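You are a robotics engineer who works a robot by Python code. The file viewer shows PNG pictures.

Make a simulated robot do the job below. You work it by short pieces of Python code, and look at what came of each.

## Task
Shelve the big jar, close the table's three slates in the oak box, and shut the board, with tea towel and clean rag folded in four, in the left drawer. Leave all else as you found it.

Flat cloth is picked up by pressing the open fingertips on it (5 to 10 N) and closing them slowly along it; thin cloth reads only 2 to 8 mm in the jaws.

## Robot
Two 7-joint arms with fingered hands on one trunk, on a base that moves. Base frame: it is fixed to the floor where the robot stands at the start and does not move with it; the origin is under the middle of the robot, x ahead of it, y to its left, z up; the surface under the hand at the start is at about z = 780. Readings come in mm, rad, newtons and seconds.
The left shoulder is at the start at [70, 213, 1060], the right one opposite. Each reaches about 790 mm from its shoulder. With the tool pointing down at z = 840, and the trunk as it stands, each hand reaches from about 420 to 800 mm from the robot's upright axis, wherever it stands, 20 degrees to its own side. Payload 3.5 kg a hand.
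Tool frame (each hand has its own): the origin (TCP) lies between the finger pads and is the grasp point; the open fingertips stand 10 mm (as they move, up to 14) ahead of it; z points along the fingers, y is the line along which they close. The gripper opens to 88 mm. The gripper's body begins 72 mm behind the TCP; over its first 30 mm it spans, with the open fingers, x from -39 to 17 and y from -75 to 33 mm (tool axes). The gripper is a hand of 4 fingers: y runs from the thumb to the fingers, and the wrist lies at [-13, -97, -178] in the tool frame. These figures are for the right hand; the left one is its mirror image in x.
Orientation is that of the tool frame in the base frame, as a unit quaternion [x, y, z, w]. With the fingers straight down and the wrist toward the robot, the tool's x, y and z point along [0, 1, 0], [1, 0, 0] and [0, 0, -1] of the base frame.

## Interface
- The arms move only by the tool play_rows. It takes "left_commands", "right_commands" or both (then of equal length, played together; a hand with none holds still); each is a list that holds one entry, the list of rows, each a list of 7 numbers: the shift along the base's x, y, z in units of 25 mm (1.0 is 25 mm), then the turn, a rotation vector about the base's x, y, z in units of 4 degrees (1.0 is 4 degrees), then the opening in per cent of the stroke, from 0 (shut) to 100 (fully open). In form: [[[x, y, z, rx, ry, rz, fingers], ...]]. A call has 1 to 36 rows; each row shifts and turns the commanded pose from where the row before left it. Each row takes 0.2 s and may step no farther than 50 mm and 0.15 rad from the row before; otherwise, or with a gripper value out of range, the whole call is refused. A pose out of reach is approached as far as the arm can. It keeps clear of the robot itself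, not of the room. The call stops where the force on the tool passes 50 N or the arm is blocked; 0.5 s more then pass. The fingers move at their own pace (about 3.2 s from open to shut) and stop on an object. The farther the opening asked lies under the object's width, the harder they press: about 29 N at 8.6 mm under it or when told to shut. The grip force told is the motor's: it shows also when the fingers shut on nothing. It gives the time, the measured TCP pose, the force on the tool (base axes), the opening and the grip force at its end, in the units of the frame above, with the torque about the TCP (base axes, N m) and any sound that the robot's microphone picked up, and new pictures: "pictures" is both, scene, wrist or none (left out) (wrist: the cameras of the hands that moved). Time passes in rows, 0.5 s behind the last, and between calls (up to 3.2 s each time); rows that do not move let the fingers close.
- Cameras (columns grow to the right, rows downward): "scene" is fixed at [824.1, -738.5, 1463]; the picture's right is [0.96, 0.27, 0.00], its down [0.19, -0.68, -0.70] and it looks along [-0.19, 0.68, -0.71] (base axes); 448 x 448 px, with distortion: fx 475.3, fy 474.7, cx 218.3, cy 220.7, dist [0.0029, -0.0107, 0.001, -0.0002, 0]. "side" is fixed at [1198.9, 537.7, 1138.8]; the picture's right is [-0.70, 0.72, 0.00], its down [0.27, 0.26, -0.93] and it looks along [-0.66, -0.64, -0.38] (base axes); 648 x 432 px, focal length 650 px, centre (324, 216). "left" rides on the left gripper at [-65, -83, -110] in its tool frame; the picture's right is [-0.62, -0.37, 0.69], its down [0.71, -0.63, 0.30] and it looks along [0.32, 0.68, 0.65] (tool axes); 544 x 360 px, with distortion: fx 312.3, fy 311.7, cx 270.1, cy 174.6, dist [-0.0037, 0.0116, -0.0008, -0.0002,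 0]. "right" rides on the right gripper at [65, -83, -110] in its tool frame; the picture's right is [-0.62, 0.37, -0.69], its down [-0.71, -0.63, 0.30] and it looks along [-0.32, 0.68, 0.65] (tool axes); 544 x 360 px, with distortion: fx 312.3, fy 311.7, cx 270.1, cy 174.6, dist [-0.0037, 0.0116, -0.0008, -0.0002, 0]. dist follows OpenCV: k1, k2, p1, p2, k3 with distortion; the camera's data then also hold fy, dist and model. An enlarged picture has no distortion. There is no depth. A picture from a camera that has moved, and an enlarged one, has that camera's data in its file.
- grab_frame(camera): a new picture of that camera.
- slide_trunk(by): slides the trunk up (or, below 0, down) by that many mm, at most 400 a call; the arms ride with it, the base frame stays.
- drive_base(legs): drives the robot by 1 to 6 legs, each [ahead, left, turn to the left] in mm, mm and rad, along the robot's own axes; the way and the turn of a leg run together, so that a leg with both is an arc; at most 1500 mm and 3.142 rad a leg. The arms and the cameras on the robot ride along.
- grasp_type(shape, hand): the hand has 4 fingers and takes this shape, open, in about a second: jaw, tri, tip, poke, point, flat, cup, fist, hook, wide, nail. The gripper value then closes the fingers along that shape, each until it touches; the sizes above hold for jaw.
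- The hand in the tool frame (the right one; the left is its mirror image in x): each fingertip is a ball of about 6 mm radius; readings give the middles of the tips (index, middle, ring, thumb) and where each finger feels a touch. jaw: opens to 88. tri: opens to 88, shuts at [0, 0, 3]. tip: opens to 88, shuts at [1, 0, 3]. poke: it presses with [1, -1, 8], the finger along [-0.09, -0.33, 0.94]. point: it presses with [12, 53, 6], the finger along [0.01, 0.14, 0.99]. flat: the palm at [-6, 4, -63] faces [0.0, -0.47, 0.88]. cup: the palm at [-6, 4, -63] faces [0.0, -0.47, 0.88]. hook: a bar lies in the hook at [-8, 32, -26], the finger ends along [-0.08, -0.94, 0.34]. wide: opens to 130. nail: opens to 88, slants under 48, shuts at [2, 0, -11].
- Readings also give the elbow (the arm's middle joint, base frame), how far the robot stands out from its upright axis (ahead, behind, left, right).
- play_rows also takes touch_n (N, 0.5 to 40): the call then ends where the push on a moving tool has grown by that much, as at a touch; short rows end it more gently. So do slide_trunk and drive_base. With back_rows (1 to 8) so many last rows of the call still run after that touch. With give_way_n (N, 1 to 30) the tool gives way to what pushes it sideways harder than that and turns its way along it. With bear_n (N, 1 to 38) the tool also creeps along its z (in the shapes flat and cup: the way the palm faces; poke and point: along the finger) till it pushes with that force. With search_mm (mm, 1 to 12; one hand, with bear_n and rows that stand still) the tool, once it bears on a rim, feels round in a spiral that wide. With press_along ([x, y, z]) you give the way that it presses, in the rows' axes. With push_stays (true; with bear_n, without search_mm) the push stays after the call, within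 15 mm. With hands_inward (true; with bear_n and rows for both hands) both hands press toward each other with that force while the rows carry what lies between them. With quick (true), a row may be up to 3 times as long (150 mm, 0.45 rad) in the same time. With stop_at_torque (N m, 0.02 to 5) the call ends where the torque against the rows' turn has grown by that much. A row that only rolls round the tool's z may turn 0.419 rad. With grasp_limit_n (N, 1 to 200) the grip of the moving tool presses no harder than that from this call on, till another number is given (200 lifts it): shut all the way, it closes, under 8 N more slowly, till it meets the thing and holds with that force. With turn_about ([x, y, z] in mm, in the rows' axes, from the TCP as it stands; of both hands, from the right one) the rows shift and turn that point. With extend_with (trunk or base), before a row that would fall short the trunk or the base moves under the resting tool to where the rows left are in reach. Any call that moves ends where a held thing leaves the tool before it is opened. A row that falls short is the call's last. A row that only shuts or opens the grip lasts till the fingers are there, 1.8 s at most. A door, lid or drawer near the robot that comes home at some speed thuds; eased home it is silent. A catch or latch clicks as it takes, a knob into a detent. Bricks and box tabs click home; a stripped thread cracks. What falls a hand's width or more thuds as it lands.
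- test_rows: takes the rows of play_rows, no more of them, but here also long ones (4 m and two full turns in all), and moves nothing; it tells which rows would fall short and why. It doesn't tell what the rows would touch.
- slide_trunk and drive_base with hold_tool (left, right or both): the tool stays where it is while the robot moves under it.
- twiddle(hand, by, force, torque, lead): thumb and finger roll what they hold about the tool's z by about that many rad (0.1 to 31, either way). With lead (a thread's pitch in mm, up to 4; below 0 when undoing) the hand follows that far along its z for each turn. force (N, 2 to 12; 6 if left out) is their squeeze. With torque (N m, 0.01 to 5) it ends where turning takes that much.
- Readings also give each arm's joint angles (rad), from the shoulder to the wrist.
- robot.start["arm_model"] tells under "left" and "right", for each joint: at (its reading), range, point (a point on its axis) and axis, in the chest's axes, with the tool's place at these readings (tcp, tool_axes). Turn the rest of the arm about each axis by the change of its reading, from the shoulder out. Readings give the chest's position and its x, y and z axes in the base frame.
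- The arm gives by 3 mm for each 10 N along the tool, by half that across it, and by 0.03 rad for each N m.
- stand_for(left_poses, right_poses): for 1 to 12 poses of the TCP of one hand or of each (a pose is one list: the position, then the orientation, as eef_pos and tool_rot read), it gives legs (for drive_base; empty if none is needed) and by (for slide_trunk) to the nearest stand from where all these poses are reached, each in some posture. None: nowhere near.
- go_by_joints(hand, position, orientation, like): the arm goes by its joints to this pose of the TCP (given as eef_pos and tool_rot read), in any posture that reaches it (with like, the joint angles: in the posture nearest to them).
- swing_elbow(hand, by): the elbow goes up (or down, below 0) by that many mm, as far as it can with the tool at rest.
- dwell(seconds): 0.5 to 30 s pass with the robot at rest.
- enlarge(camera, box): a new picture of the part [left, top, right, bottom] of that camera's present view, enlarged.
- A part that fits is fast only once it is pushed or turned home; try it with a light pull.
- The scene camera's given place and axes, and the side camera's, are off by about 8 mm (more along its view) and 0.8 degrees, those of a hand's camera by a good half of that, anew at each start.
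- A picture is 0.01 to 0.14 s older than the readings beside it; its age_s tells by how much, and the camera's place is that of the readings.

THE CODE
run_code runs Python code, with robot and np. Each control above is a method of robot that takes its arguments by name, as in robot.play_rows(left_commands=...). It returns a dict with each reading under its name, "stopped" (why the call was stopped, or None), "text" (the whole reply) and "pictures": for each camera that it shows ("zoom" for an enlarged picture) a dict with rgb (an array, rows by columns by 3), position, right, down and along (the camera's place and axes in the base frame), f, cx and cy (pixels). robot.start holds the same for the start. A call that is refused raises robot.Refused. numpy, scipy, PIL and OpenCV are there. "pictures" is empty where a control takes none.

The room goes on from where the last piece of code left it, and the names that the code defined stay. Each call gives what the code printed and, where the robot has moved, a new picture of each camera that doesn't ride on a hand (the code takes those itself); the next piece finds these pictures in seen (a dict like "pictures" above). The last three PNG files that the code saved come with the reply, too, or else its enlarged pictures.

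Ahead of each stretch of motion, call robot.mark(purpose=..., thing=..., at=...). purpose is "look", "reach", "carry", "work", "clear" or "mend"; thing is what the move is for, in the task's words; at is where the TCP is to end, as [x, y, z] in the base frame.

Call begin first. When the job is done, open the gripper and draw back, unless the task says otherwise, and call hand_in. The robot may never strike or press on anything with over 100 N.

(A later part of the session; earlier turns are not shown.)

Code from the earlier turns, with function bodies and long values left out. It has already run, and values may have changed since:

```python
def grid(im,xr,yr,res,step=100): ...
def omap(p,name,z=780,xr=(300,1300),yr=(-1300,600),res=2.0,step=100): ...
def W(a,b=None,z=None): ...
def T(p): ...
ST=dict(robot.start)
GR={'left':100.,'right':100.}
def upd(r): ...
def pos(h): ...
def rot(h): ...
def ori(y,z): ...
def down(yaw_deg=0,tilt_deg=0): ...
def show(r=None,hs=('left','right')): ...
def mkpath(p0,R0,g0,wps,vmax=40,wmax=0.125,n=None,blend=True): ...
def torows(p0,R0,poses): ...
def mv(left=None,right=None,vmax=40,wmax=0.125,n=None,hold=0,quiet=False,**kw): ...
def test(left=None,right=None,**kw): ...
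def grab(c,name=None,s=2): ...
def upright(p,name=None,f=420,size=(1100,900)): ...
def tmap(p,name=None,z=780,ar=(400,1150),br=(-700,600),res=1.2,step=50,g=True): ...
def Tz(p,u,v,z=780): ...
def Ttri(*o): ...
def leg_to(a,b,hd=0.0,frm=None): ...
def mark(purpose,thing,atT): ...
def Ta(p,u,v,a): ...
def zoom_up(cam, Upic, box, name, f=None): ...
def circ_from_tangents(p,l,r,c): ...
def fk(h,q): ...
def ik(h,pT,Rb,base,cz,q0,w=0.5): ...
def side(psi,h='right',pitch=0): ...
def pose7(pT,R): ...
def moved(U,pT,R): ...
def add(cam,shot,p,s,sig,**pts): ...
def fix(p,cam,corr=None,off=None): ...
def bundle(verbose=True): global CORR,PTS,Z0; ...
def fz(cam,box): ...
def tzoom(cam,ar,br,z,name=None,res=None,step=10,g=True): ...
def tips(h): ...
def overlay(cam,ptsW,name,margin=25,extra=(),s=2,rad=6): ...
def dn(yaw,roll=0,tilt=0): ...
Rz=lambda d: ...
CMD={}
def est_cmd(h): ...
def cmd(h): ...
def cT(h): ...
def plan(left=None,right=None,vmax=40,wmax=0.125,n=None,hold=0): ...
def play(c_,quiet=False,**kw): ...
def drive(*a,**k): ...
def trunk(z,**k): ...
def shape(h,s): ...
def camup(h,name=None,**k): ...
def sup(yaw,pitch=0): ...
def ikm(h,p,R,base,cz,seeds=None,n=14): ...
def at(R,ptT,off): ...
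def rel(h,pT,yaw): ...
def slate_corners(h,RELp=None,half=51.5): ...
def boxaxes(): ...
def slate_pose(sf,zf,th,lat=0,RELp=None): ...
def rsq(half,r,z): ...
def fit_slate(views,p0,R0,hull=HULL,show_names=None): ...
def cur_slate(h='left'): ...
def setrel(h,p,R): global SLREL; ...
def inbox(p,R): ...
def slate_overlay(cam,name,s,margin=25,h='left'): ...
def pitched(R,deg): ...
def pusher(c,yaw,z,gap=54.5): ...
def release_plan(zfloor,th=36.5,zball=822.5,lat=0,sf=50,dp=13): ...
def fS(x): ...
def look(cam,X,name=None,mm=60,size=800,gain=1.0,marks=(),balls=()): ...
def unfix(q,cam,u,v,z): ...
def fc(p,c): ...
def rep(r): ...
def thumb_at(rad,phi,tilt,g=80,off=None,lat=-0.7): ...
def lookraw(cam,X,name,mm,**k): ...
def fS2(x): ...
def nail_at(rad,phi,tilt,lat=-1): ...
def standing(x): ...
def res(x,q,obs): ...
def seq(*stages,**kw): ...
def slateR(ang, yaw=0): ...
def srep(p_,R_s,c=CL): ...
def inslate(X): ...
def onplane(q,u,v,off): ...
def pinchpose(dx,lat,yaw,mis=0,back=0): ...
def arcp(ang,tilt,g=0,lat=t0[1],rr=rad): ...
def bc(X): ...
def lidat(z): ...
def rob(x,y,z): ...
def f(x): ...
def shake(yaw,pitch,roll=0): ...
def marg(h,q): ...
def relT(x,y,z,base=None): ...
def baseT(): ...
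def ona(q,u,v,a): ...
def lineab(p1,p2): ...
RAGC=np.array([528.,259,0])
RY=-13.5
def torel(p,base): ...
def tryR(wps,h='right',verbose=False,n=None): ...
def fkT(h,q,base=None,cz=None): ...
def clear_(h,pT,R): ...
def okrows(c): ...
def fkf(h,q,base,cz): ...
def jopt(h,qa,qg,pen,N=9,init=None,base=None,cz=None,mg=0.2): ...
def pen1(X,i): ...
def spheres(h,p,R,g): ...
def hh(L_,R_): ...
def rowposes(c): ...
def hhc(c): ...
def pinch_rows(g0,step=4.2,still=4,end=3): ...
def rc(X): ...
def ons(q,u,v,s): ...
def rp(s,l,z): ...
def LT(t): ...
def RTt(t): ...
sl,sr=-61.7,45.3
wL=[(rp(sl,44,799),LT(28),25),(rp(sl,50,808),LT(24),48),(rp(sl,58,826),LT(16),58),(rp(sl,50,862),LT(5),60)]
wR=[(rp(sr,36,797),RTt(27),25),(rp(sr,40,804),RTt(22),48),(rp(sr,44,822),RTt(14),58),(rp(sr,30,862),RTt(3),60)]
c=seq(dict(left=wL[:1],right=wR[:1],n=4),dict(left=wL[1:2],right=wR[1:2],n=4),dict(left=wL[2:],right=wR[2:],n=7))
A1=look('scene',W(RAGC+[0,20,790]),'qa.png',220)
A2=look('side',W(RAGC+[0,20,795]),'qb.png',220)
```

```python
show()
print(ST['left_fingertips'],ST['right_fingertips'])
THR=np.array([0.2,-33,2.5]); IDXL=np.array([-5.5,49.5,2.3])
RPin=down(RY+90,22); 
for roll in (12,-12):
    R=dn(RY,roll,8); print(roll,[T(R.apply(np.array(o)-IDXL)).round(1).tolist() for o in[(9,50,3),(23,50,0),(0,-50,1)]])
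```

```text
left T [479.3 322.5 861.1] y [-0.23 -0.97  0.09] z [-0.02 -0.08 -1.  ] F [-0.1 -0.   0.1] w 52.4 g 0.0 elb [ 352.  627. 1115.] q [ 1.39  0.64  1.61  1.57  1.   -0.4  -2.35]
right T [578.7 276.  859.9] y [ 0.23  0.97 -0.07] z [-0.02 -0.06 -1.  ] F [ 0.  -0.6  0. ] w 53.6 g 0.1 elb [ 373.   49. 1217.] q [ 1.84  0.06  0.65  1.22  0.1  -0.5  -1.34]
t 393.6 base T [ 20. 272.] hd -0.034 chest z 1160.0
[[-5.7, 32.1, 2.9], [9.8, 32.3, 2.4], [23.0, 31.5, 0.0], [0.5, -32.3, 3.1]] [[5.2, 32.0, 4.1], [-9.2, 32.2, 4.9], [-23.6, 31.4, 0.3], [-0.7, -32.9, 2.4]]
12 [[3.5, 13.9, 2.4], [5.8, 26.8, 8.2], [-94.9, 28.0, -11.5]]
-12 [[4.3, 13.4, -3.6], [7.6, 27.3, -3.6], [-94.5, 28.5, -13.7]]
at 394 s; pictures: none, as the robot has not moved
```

```python
import inspect
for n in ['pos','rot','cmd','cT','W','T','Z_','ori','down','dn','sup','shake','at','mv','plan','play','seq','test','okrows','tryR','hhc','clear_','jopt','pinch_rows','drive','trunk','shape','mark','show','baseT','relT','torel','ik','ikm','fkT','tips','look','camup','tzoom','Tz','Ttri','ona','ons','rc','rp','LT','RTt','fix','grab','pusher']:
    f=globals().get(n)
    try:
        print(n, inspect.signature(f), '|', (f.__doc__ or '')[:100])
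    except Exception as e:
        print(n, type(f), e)
show()
```

```text
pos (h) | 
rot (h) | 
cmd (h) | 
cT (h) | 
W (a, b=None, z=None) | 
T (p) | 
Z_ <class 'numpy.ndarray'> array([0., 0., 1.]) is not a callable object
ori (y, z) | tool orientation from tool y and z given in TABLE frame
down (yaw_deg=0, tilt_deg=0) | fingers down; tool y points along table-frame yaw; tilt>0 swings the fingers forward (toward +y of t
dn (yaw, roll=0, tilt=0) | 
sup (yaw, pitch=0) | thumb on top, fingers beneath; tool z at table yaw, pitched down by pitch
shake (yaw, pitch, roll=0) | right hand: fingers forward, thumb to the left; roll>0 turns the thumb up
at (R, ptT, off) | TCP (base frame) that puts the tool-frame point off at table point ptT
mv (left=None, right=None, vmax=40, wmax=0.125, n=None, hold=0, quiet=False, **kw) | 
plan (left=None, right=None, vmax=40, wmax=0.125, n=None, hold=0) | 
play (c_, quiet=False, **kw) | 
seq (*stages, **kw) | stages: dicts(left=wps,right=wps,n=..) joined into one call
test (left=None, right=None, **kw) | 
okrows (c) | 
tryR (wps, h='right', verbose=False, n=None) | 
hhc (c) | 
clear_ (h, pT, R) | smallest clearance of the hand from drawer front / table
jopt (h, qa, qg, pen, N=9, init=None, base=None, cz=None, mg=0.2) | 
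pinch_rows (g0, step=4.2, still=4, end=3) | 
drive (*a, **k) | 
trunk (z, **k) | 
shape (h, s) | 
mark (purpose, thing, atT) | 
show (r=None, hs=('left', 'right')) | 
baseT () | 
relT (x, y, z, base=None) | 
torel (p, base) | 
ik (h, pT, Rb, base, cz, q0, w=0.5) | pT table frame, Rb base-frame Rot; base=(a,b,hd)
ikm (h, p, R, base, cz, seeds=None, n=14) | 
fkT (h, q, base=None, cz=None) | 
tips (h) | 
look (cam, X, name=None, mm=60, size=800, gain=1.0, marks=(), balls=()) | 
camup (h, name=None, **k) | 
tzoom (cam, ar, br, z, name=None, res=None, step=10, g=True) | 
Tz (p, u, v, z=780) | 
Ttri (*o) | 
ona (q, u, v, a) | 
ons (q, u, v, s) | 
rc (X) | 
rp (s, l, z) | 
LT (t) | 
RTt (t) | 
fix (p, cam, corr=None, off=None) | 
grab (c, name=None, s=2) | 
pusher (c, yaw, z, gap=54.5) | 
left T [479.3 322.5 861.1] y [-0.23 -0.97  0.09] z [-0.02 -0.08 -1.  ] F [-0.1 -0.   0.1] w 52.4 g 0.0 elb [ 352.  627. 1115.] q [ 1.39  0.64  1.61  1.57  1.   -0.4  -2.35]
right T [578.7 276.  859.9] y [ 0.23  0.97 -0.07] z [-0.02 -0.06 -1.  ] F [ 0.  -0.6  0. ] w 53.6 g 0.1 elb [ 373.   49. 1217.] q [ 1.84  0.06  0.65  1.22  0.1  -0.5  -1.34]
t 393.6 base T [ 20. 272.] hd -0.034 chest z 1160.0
at 394 s; pictures: none, as the robot has not moved
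```

```python
grab('scene','scene.png'); grab('side','side.png',1.5)
tzoom('side',(400,700),(130,380),782,'rag_side.png')
```

```text
at 394 s; pictures: scene.png, side.png, rag_side.png
```

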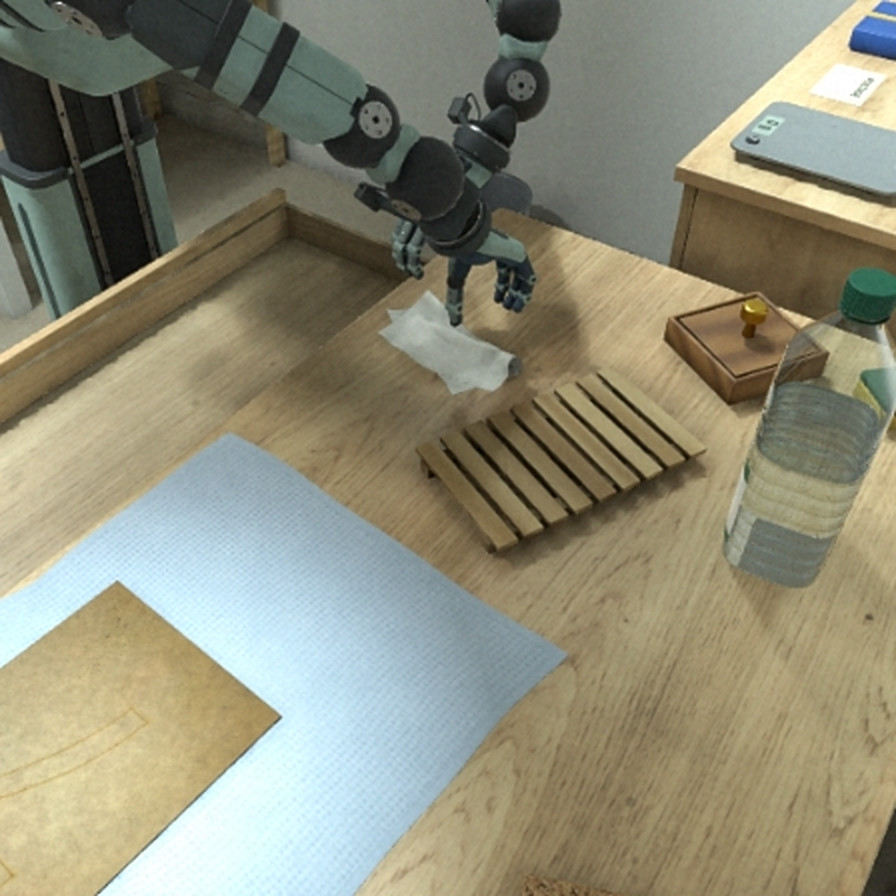

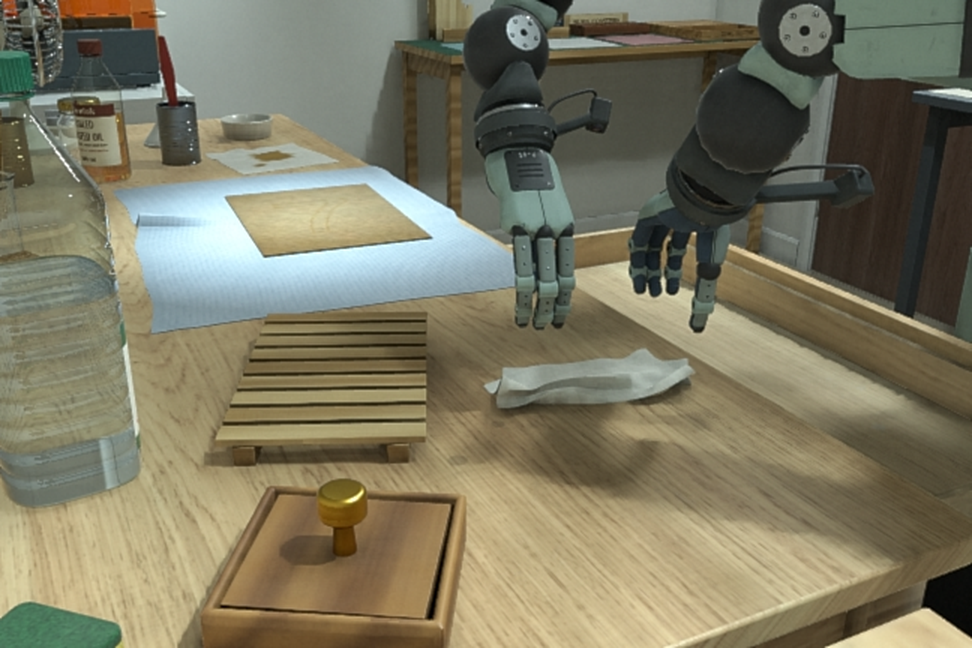

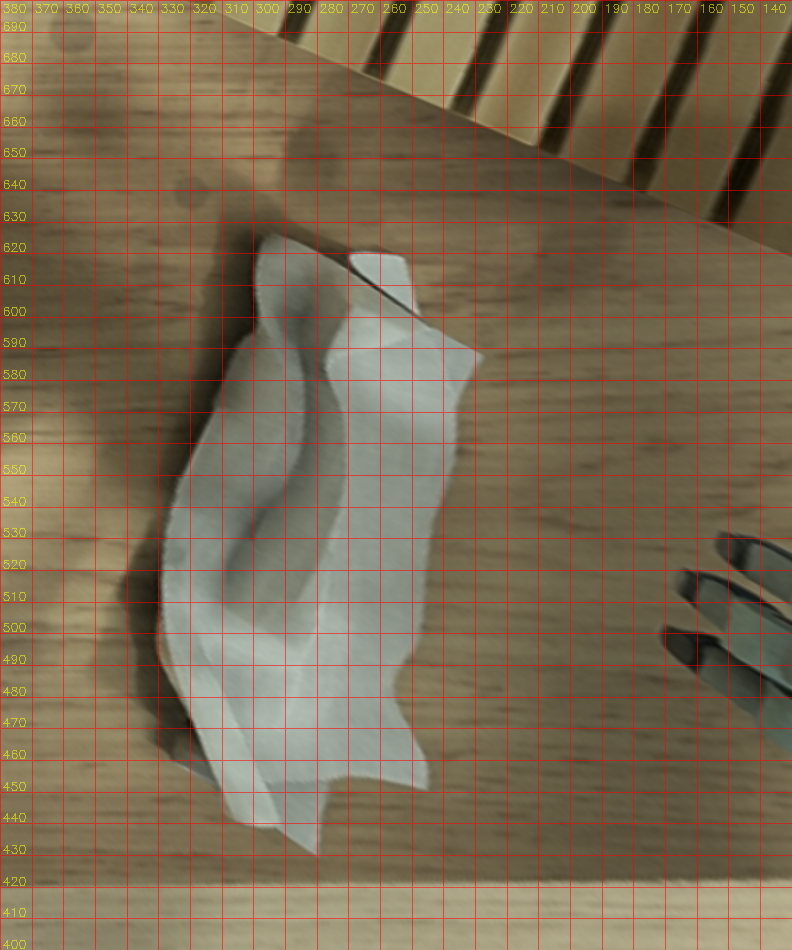

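```python
tzoom('scene',(400,700),(150,370),782,'rag_scene.png')
look('right',W(530,265,785),'r.png',mm=130)
look('left',W(530,265,785),'l.png',mm=130)
```

```text
at 394 s; pictures: rag_scene.png, r.png, l.png
```

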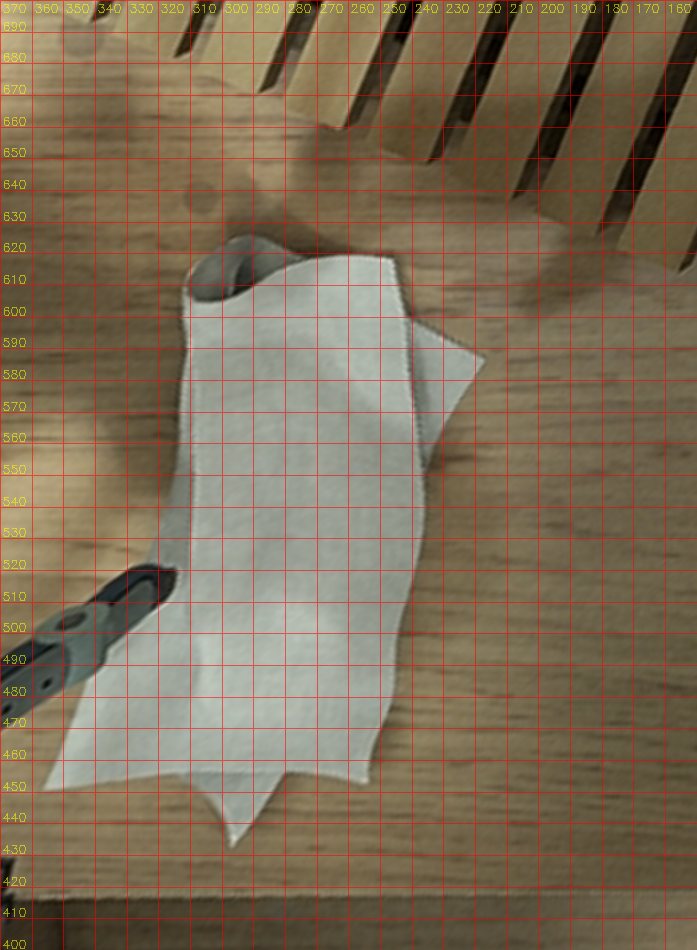

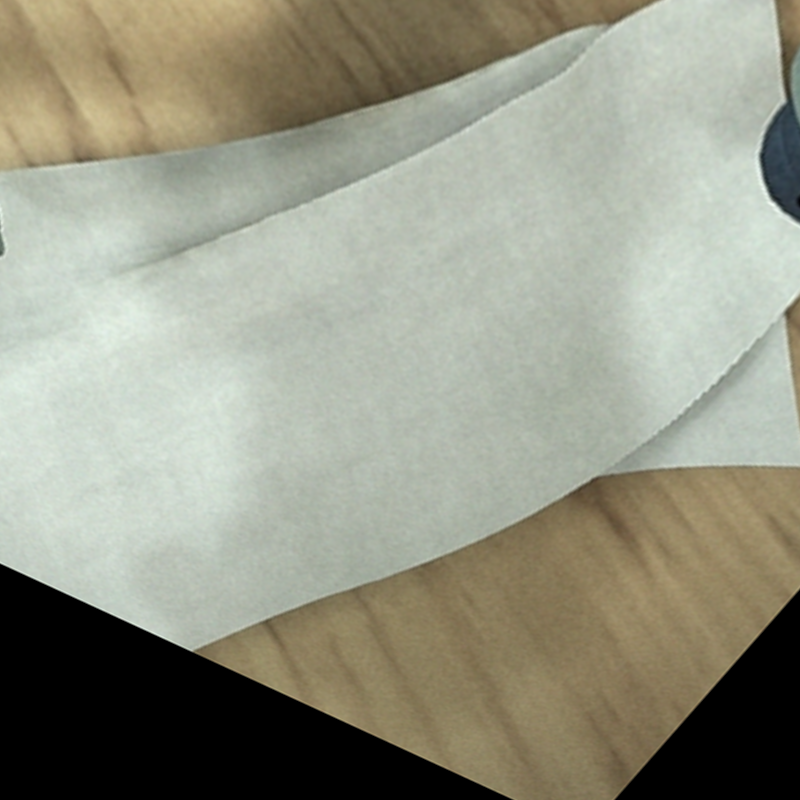

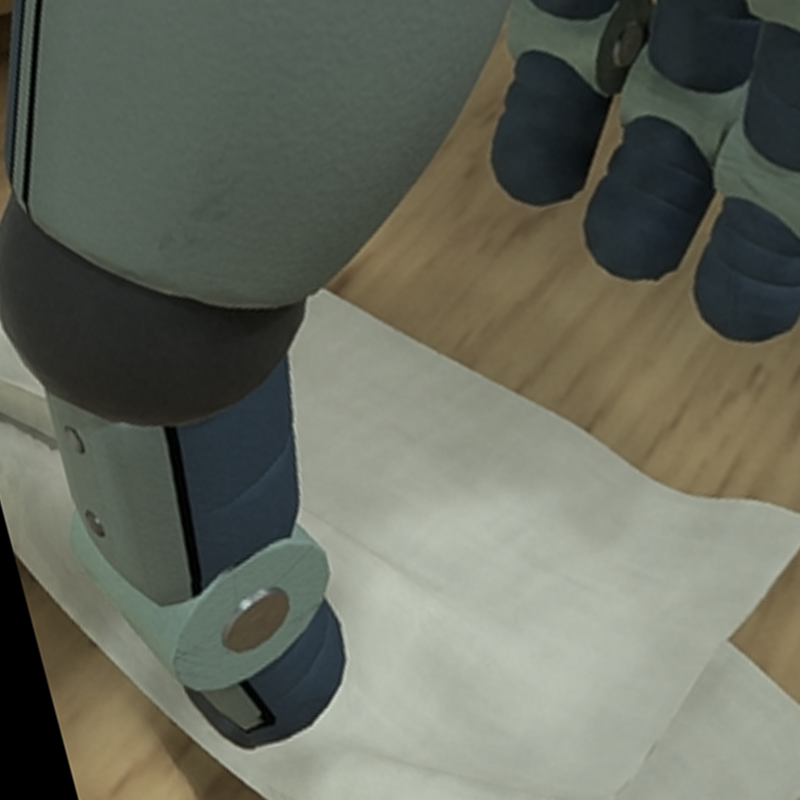

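```python
print(THR,IDXL,RY)
RPin=down(RY+90,22); RDr=dn(RY,12,8)
pR=at(RPin,(584,224.5,802),THR); pL=at(RDr,(465,257,805),IDXL)
print(T(pR),T(pL))
for nm,o in [('idx',[-5.5,49.5,2.3]),('mid',[9,50,3]),('ring',[23,50,0]),('th',[0,-50,1])]:
    print(nm,T(pL+RDr.apply(o)).round(1))
for nm,o in [('idx',[5,32,2.3]),('mid',[-9,33,3]),('ring',[-23,33,0]),('th',THR)]:
    print(nm,T(pR+RPin.apply(o)).round(1))
c=plan(left=[(W(440,290,850),dn(-55,6,6),85),(pL,RDr,100)],right=[(pR,RPin,60)],n=14)
print(okrows(c)); print(hhc(c))
print(tips('right'),tips('left'))
```

```text
[  0.2 -33.    2.5] [-5.5 49.5  2.3] -13.5
[591.12 253.29 816.68] [418.02 273.32 801.47]
idx [465. 257. 805.]
mid [468.5 270.9 807.4]
ring [470.8 283.8 813.2]
th [370.1 285.  793.5]
idx [593.4 284.1 826.5]
mid [607.3 282.  826.3]
ring [620.6 277.7 829. ]
th [584.  224.5 802. ]
(True, 'every row is in reach')
[49, 55, 58, 55, 53, 52, 52, 54, 57, 61, 66, 71, 76, 79]
[array([651.54,  89.43, 853.72]), array([663.59,  81.56, 852.87]), array([675.31,  73.15, 857.47]), array([620.57,  32.38, 859.66])] [array([538.46, 114.27, 860.98]), array([551.3 , 105.58, 861.47]), array([562.86,  99.13, 863.78]), array([579.03, 164.34, 855.24])]
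at 394 s; pictures: scene, side
```

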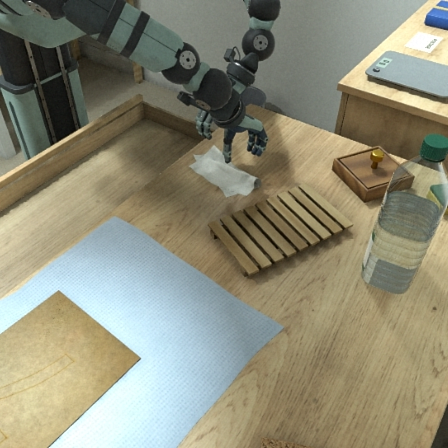

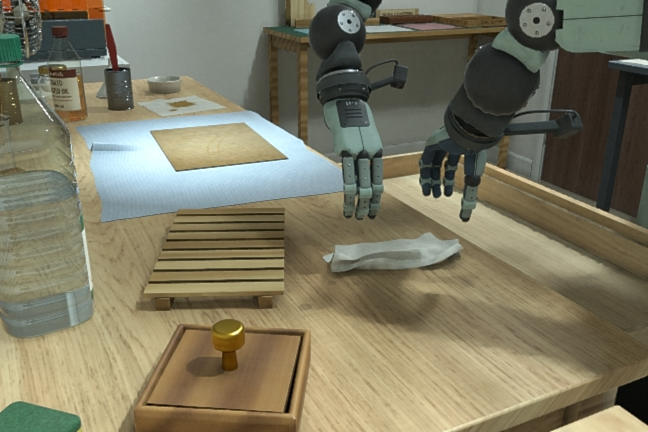

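```python
RDr=dn(RY,17,8)
pL=at(RDr,(465,258,803),IDXL); pR=at(RPin,(584,224.5,800),THR)
c=plan(left=[(W(440,290,850),dn(-55,8,6),85),(pL,RDr,100)],right=[(pR,RPin,60)],n=14)
print(okrows(c),min(hhc(c)))
mark('mend','clean rag: pin one corner and pull the skewed top layer straight',T(pL))
r=play(c)
print([T(t).round(1) for t in tips('right')],[T(t).round(1) for t in tips('left')])
look('right',W(585,224,782),'r.png',mm=70)
look('left',W(462,258,782),'l.png',mm=70)
tzoom('scene',(400,700),(150,370),782,'rag_scene.png')
```

```text
(True, 'every row is in reach') 49
left joints allow a turn about the tool's z of: [2.618, 0.0] | right joints allow a turn about the tool's z of: [2.618, -0.698]
left T [417.  273.7 797.6] y [ 0.96 -0.23  0.14] z [ 0.19  0.25 -0.95] F [ 0.4  0.3 -0.4] w 81.9 g 0.1 elb [ 356.  340. 1178.] q [ 1.72 -0.4   0.8   1.95  1.46  0.66  0.69]
right T [589.5 252.3 813.4] y [0.21 0.91 0.36] z [ 0.08  0.35 -0.93] F [ 0.4 -0.9  1.6] w 53.6 g 0.1 elb [ 365.  -23. 1123.] q [ 1.52  0.31  0.74  1.11 -0.32 -0.51 -1.53]
t 397.7 base T [ 20. 272.] hd -0.034 chest z 1158.8
[array([591.6, 284. , 821.1]), array([605.7, 281.1, 820.4]), array([619.2, 275.5, 824.4]), array([583.3, 223.1, 799.3])] [array([464.3, 257.6, 801. ]), array([467.2, 271.3, 804.5]), array([469.7, 283.5, 809.9]), array([368.7, 284.6, 790.1])]
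at 400 s; pictures: scene, side, r.png, l.png, rag_scene.png
```

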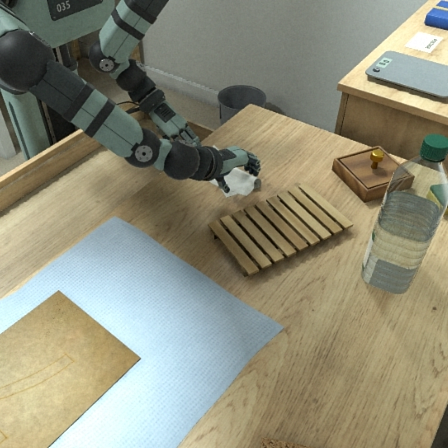

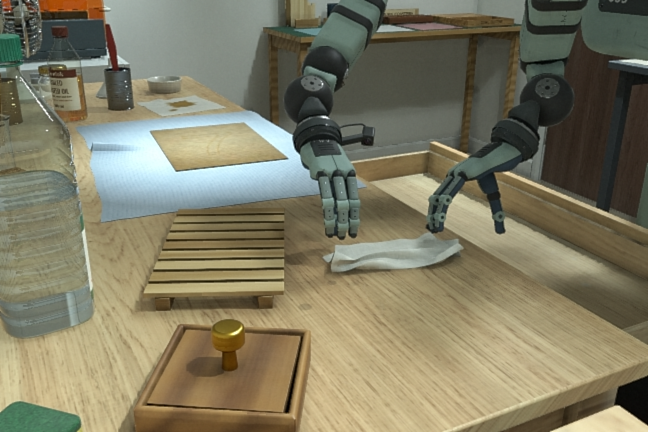

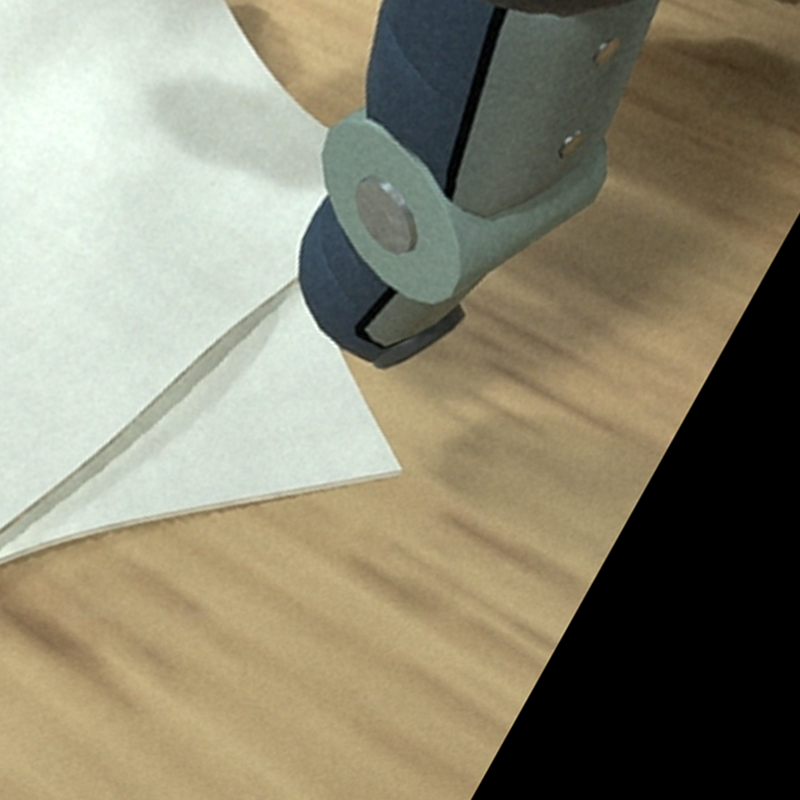

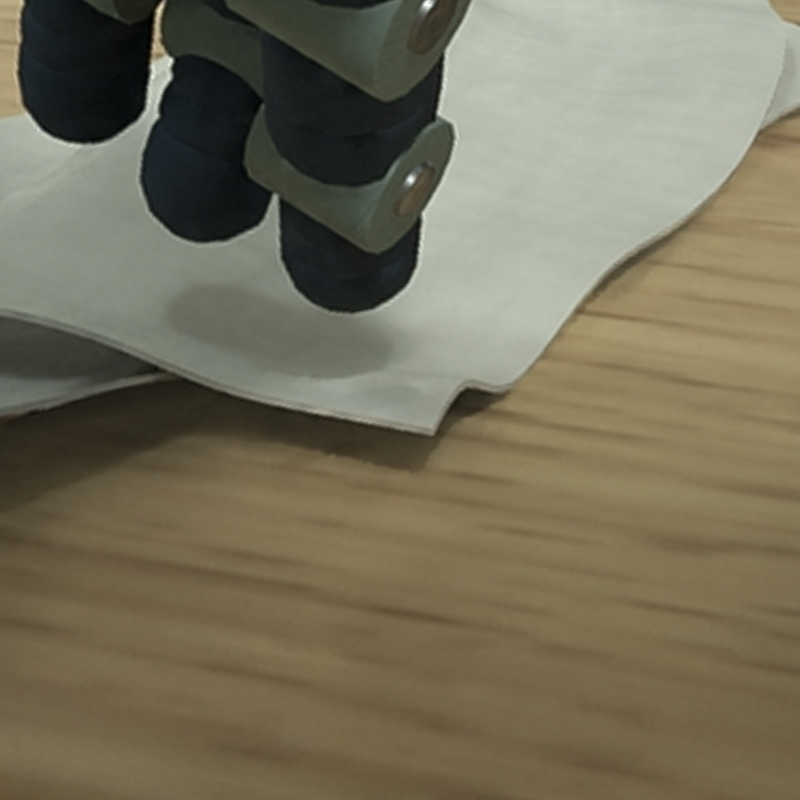

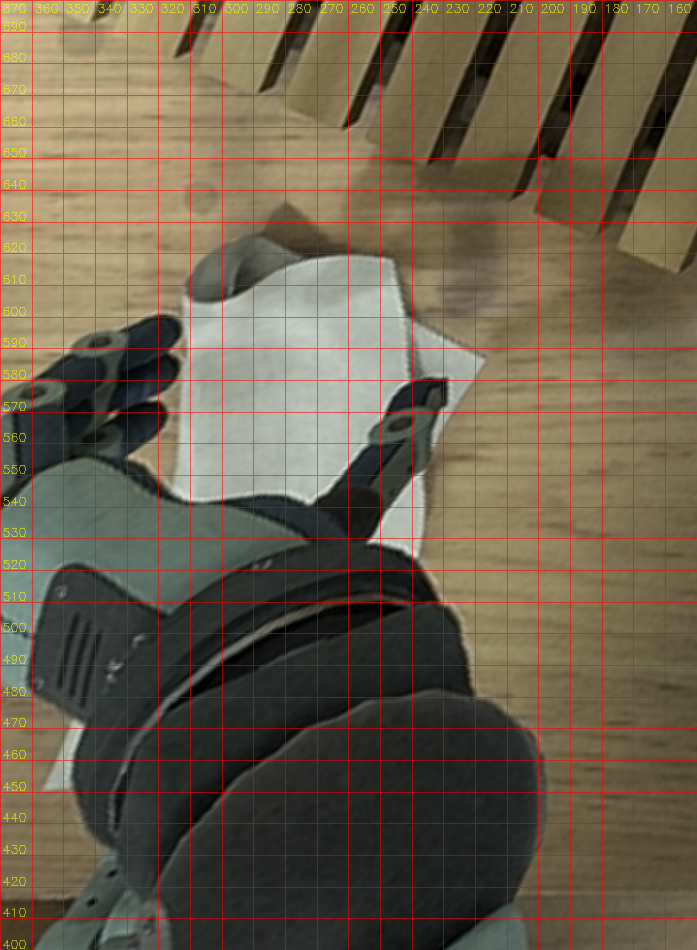

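```python
q=look('right',W(585,224,782),'r.png',mm=70)
for uv in [(400,470),(298,280),(0,555),(0,530),(290,440),(400,400)]:
    print(uv,Tz(q,*uv,779.5).round(1))
ql=look('left',W(462,258,782),'l.png',mm=70)
for uv in [(435,435),(510,385),(600,280),(185,378),(350,370)]:
    print(uv,Tz(ql,*uv,782).round(1),Tz(ql,*uv,787).round(1))
```

```text
(400, 470) [580.4 220.  779.5]
(298, 280) [593.5 244.5 779.5]
(0, 555) [551.5 238.2 779.5]
(0, 530) [553.3 240.4 779.5]
(290, 440) [576.8 229.6 779.5]
(400, 400) [587.  225.8 779.5]
(435, 435) [456.9 253.3 782. ] [448.3 250.7 787. ]
(510, 385) [467.6 249.6 782. ] [458.4 247.2 787. ]
(600, 280) [491.8 246.8 782. ] [481.1 244.7 787. ]
(185, 378) [460.2 277.6 782. ] [451.3 273.6 787. ]
(350, 370) [466.1 264.  782. ] [456.9 260.8 787. ]
at 403 s; pictures: r.png, l.png
```

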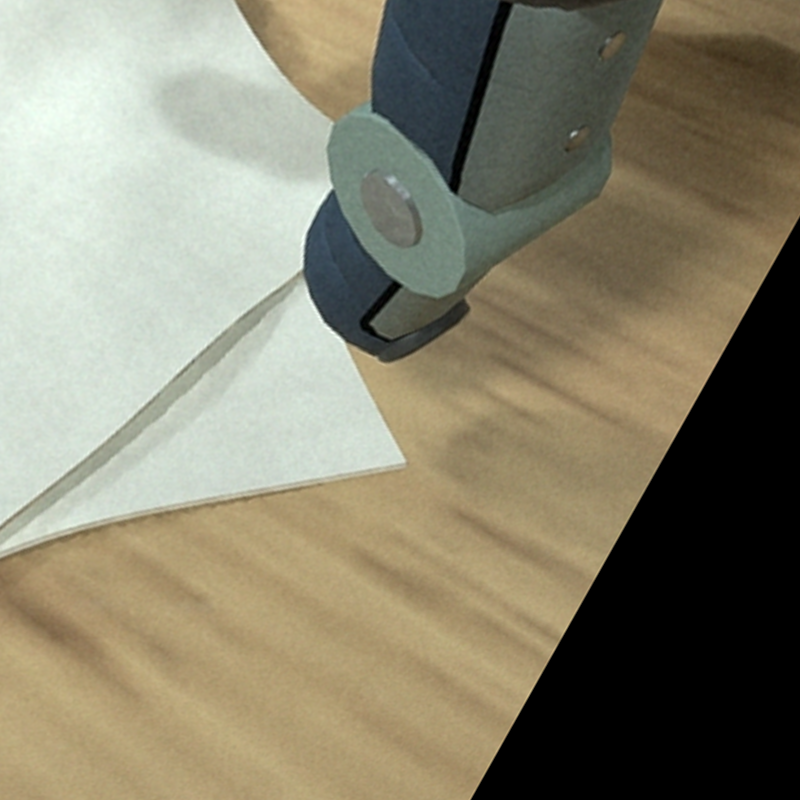

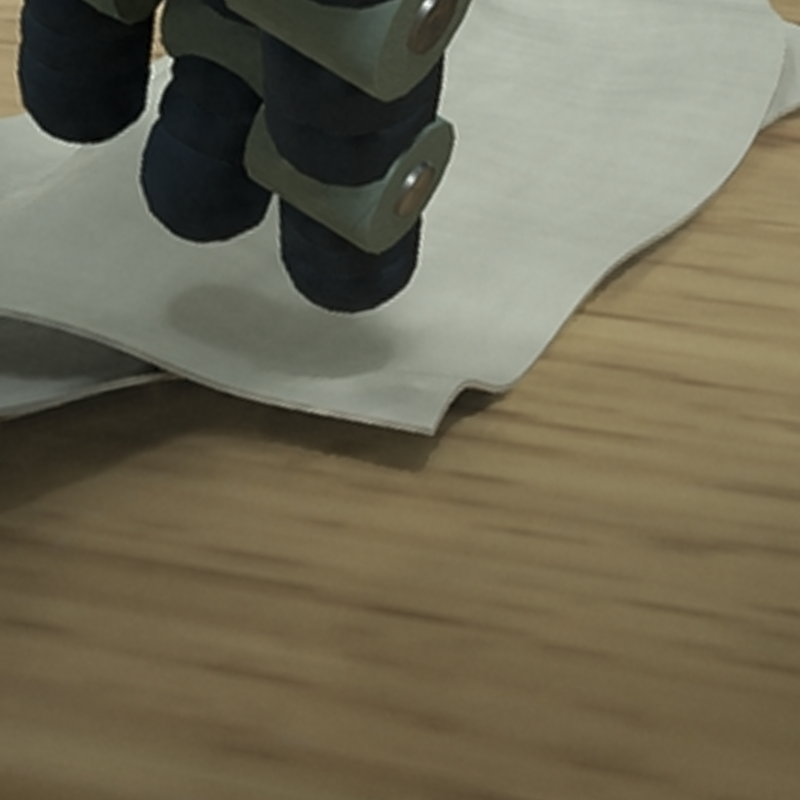

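```python
pR=at(RPin,(579.5,229,792),THR)
mark('mend','clean rag: pin the bottom far corner',T(at(RPin,(579.5,229,784),THR)))
r=seq(dict(right=[(pR,RPin,60)],n=2),dict(right=[(at(RPin,(579.5,229,780),THR),RPin,60)],n=4),touch_n=3)
print([T(t).round(1) for t in tips('right')],r['stopped'])
q=look('right',W(582,226,782),'r.png',mm=70,balls=[tips('right')[3]])
ql=look('left',W(462,258,782),'l.png',mm=70,balls=[tips('left')[0]],marks=[tips('left')[0]*[1,1,0]+[0,0,782]])
```

```text
Traceback (most recent call last):
  File "code188", line 4, in <module>
    print([T(t).round(1) for t in tips('right')],r['stopped'])
                                                 ~^^^^^^^^^^^
KeyError: 'stopped'
at 403 s; pictures: none, as the robot has not moved
```

```python
c=seq(dict(right=[(pR,RPin,60)],n=2),dict(right=[(at(RPin,(579.5,229,780),THR),RPin,60)],n=4))
print({k:np.round(v,2).shape for k,v in c.items()})
r=play(c,touch_n=3)
print([T(t).round(1) for t in tips('right')],r['stopped'])
q=look('right',W(582,226,782),'r.png',mm=70,balls=[tips('right')[3]])
ql=look('left',W(462,258,782),'l.png',mm=70,balls=[tips('left')[0]],marks=[tips('left')[0]*[1,1,0]+[0,0,782]])
```

```text
{'right_commands': (1, 6, 7)}
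STOPPED: stopped in row 6 (right hand): the force on the tool changed by as much as was asked; the commanded pose now lies on the row's line, as far along as the tool got
right joints allow a turn about the tool's z of: [2.618, -0.698] | stopped in row 6 (right hand): the force on the tool changed by as much as was asked; the commanded pose now lies on the row's line, as far along as the tool got
right T [585.5 256.6 800. ] y [0.21 0.91 0.36] z [ 0.08  0.35 -0.93] F [ 0.2 -0.9  2.3] w 53.3 g 0.1 elb [ 365.  -18. 1114.] q [ 1.49  0.29  0.74  1.09 -0.33 -0.5  -1.54]
t 406.5 base T [ 20. 272.] hd -0.034 chest z 1158.7
[array([587.6, 288.3, 807.7]), array([601.7, 285.4, 806.9]), array([615.2, 279.8, 810.9]), array([579.3, 227.3, 786. ])] stopped in row 6 (right hand): the force on the tool changed by as much as was asked; the commanded pose now lies on the row's line, as far along as the tool got
at 408 s; pictures: scene, side, r.png, l.png
```

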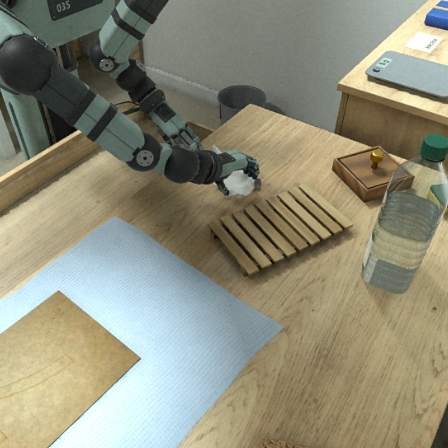

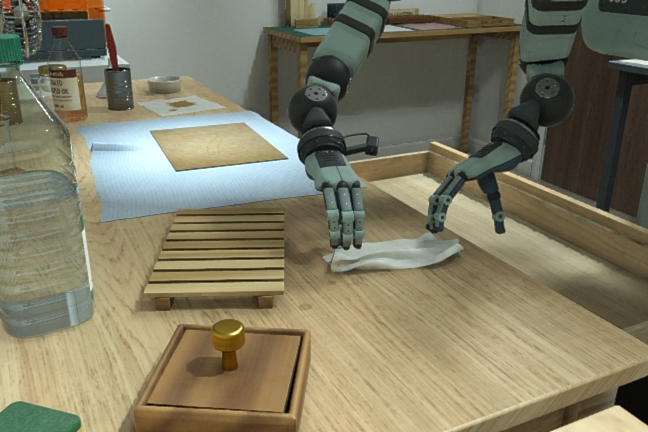

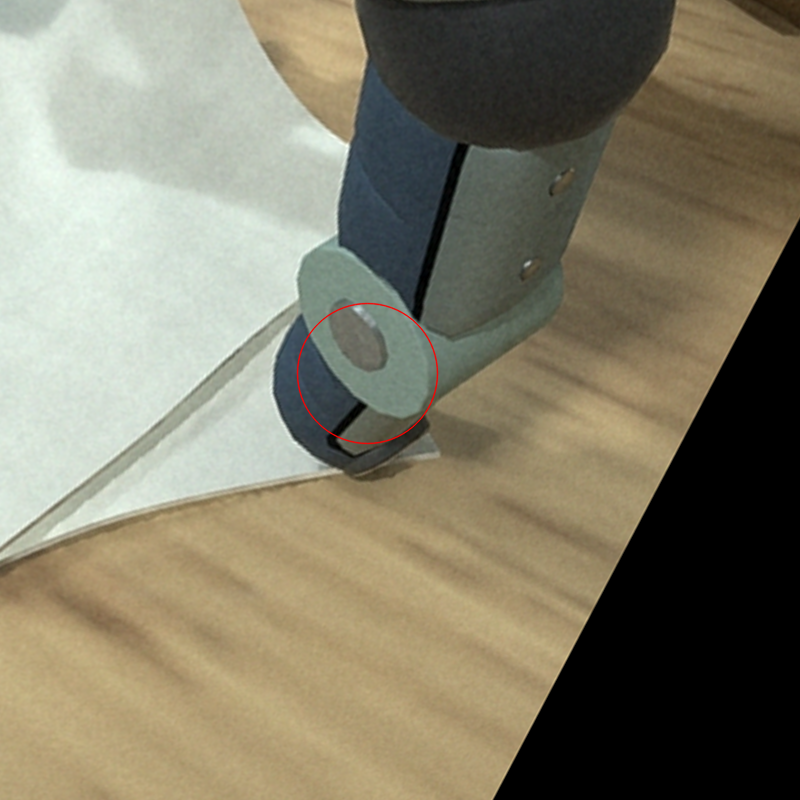

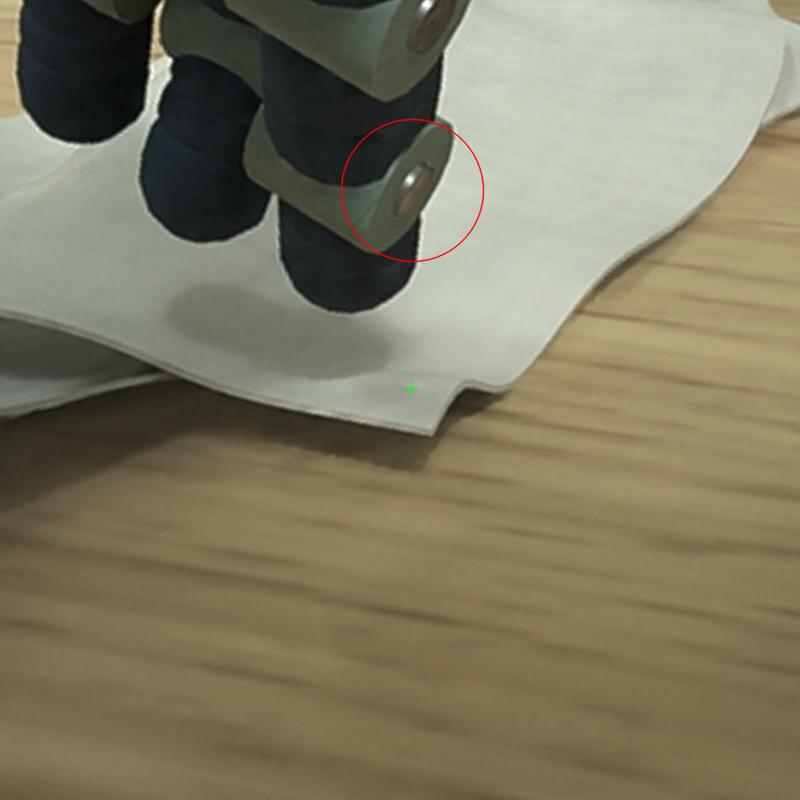

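```python
p0=cT('right'); 
c=seq(dict(right=[(W(p0+[-0.5,1,3.5]),RPin,60)],left=[(at(RDr,(470,257,799),IDXL),RDr,100)],n=1),
      dict(right=[(W(p0+[-1,3.5,3]),RPin,60)],left=[(at(RDr,(472,256.5,795),IDXL),RDr,100)],n=1))
r=play(c,quiet=True)
r=robot.play_rows(right_commands=[[[0,0,0,0,0,0,60]]*6],bear_n=4.5,press_along=[0,0,-1],push_stays=True)
print(r['text'][:600])
```

```text
time: 412.9
left_eef_pos: [491.8, 109.5, 789.4]
left_tool_rot: [0.864, 0.477, 0.161, -0.01]
left_contact_force: [0.5, 0.3, -0.4]
left_mean force: [0.45, 0.28, -0.38]
left_torque: [-0.03, 0.05, -0.04]
left_grip_width: 81.9
left_grasp_force: 0.0
left_shape: jaw
left_fingertips: [[-5.6, 49.7, 1.9], [8.8, 49.9, 2.6], [22.3, 50.2, 1.0], [-0.6, -50.1, 0.5]]
left_joint angles: [1.698, -0.394, 0.777, 1.902, 1.424, 0.682, 0.634]
left_elbow: [453.0, 199.1, 1172.1]
right_eef_pos: [638.0, 42.9, 799.5]
right_tool_rot: [0.285, 0.939, 0.184, 0.056]
right_contact_force: [0.7, -1.4, 3.8]
right_mean force: [0.1
at 413 s; pictures: scene, side
```

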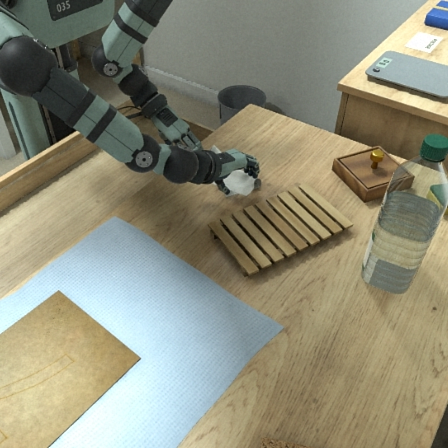

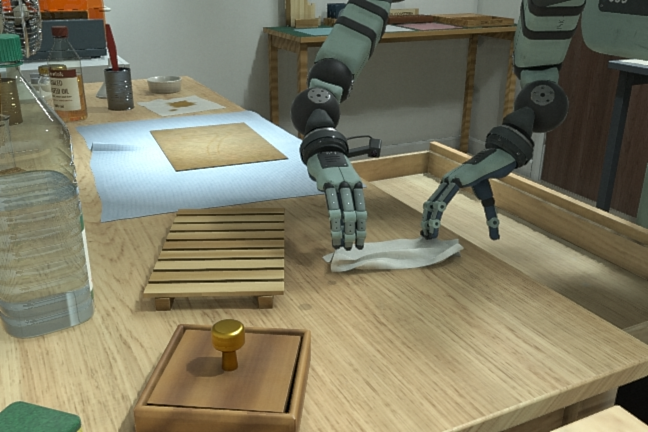

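```python
print(r['text'][600:])
import dis
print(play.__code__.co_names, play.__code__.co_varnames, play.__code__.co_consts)
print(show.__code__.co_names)
print(type(ST), CMD, GR)
```

```text
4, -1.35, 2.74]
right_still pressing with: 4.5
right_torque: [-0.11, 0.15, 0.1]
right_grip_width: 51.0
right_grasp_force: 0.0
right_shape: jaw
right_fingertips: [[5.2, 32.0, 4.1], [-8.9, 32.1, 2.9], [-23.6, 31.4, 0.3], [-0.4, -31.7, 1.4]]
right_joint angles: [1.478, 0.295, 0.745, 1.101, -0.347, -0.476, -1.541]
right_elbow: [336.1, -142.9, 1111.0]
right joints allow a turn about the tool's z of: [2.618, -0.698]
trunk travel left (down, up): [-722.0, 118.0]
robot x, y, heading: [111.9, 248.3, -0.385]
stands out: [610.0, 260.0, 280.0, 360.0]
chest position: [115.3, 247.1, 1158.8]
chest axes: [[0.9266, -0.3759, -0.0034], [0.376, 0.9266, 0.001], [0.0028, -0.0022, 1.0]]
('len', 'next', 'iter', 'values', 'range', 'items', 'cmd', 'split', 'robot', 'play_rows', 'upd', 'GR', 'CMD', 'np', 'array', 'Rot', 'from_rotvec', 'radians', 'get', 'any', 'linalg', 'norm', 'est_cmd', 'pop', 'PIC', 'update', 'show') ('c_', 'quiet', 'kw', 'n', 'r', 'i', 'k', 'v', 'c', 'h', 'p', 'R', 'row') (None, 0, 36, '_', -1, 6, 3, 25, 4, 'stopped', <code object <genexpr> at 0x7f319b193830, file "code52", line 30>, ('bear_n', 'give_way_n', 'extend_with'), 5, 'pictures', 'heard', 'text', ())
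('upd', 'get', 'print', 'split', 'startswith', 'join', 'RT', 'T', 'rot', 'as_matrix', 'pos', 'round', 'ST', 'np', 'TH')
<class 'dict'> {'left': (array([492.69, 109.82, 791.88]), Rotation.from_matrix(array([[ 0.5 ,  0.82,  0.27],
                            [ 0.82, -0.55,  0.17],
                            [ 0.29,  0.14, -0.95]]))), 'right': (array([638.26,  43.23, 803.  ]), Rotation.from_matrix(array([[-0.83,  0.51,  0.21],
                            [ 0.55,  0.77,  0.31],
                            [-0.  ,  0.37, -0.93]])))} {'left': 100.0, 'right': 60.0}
at 413 s; pictures: none, as the robot has not moved
```

```python
upd(r)
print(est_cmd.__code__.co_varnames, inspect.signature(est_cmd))
try:
    CMD['right']=est_cmd('right')
except Exception as e: print(e)
print(CMD['right'][0],pos('right'))
q=look('right',W(582,226,782),'r.png',mm=70,balls=[tips('right')[3]])
ql=look('left',W(466,258,782),'l.png',mm=70,balls=[tips('left')[0]],marks=[tips('left')[0]*[1,1,0]+[0,0,782]])
print(T(tips('left')[0]))
```

```text
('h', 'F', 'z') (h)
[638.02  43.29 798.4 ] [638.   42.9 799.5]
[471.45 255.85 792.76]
at 416 s; pictures: r.png, l.png
```

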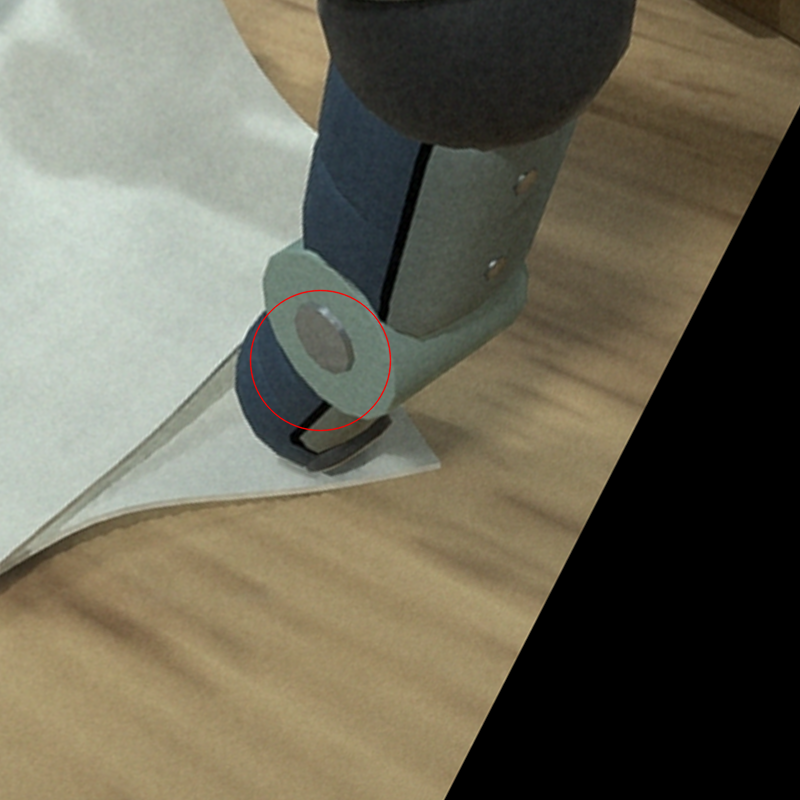

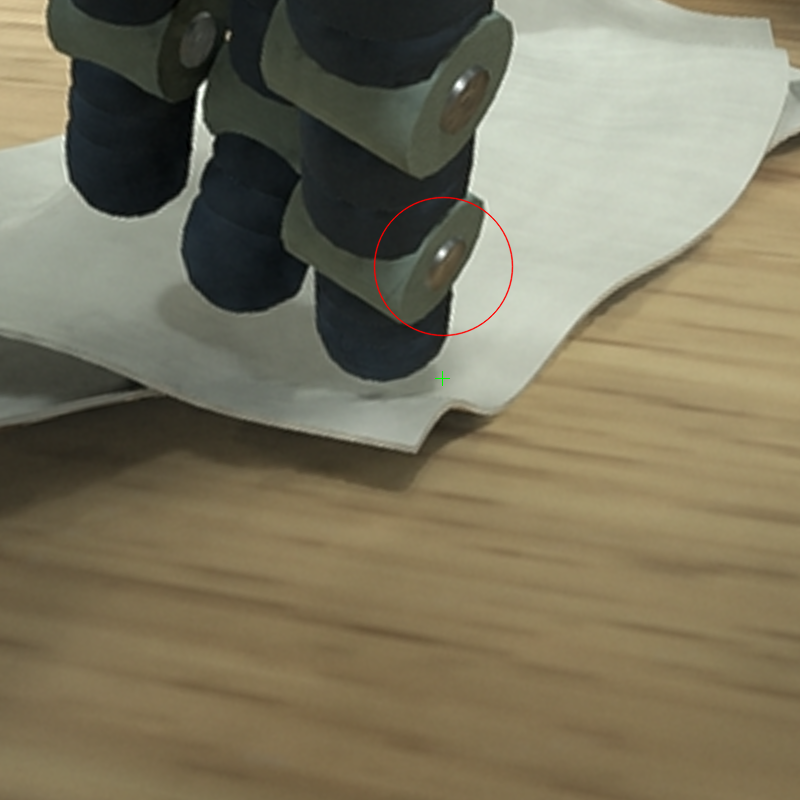

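```python
d=W(-0.969,0.246,0)-W(0,0,0); d[2]=0; d/=np.linalg.norm(d)
mark('mend','clean rag: drag the top layer square',cT('left')+[-29,7.4,-6])
rows=[[0,0,0,0,0,0,100]]*5+[[*(d*3.0/25),0,0,0,100]]*10
r=play({'left_commands':[rows]},bear_n=3.0,press_along=[0,0,-1])
print(T(tips('left')[0]),T(tips('right')[3]))
ql=look('left',W(450,262,782),'l.png',mm=110,balls=[tips('left')[0]])
q=look('right',W(560,245,782),'r.png',mm=130,balls=[tips('right')[3]])
tzoom('side',(400,700),(150,380),782,'rag_side.png')
```

```text
left hand out of reach, approached as far as the arm can: row 11 (row 11: joint 2, 5 at its end (1 is at the shoulder); short by 1.0 mm and 0.0 rad) | left joints allow a turn about the tool's z of: [2.618, 0.0]
left T [409.2 276.4 782.6] y [ 0.96 -0.23  0.14] z [ 0.2   0.25 -0.95] F [1.4 0.1 2.8] w 80.6 g 0.1 elb [ 352.  333. 1163.] q [ 1.66 -0.43  0.75  1.93  1.47  0.69  0.73]
t 419.1 base T [ 20. 272.] hd -0.034 chest z 1159.0
[456.   261.04 786.41] [578.32 231.67 785.2 ]
at 421 s; pictures: scene, side, l.png, r.png, rag_side.png
```

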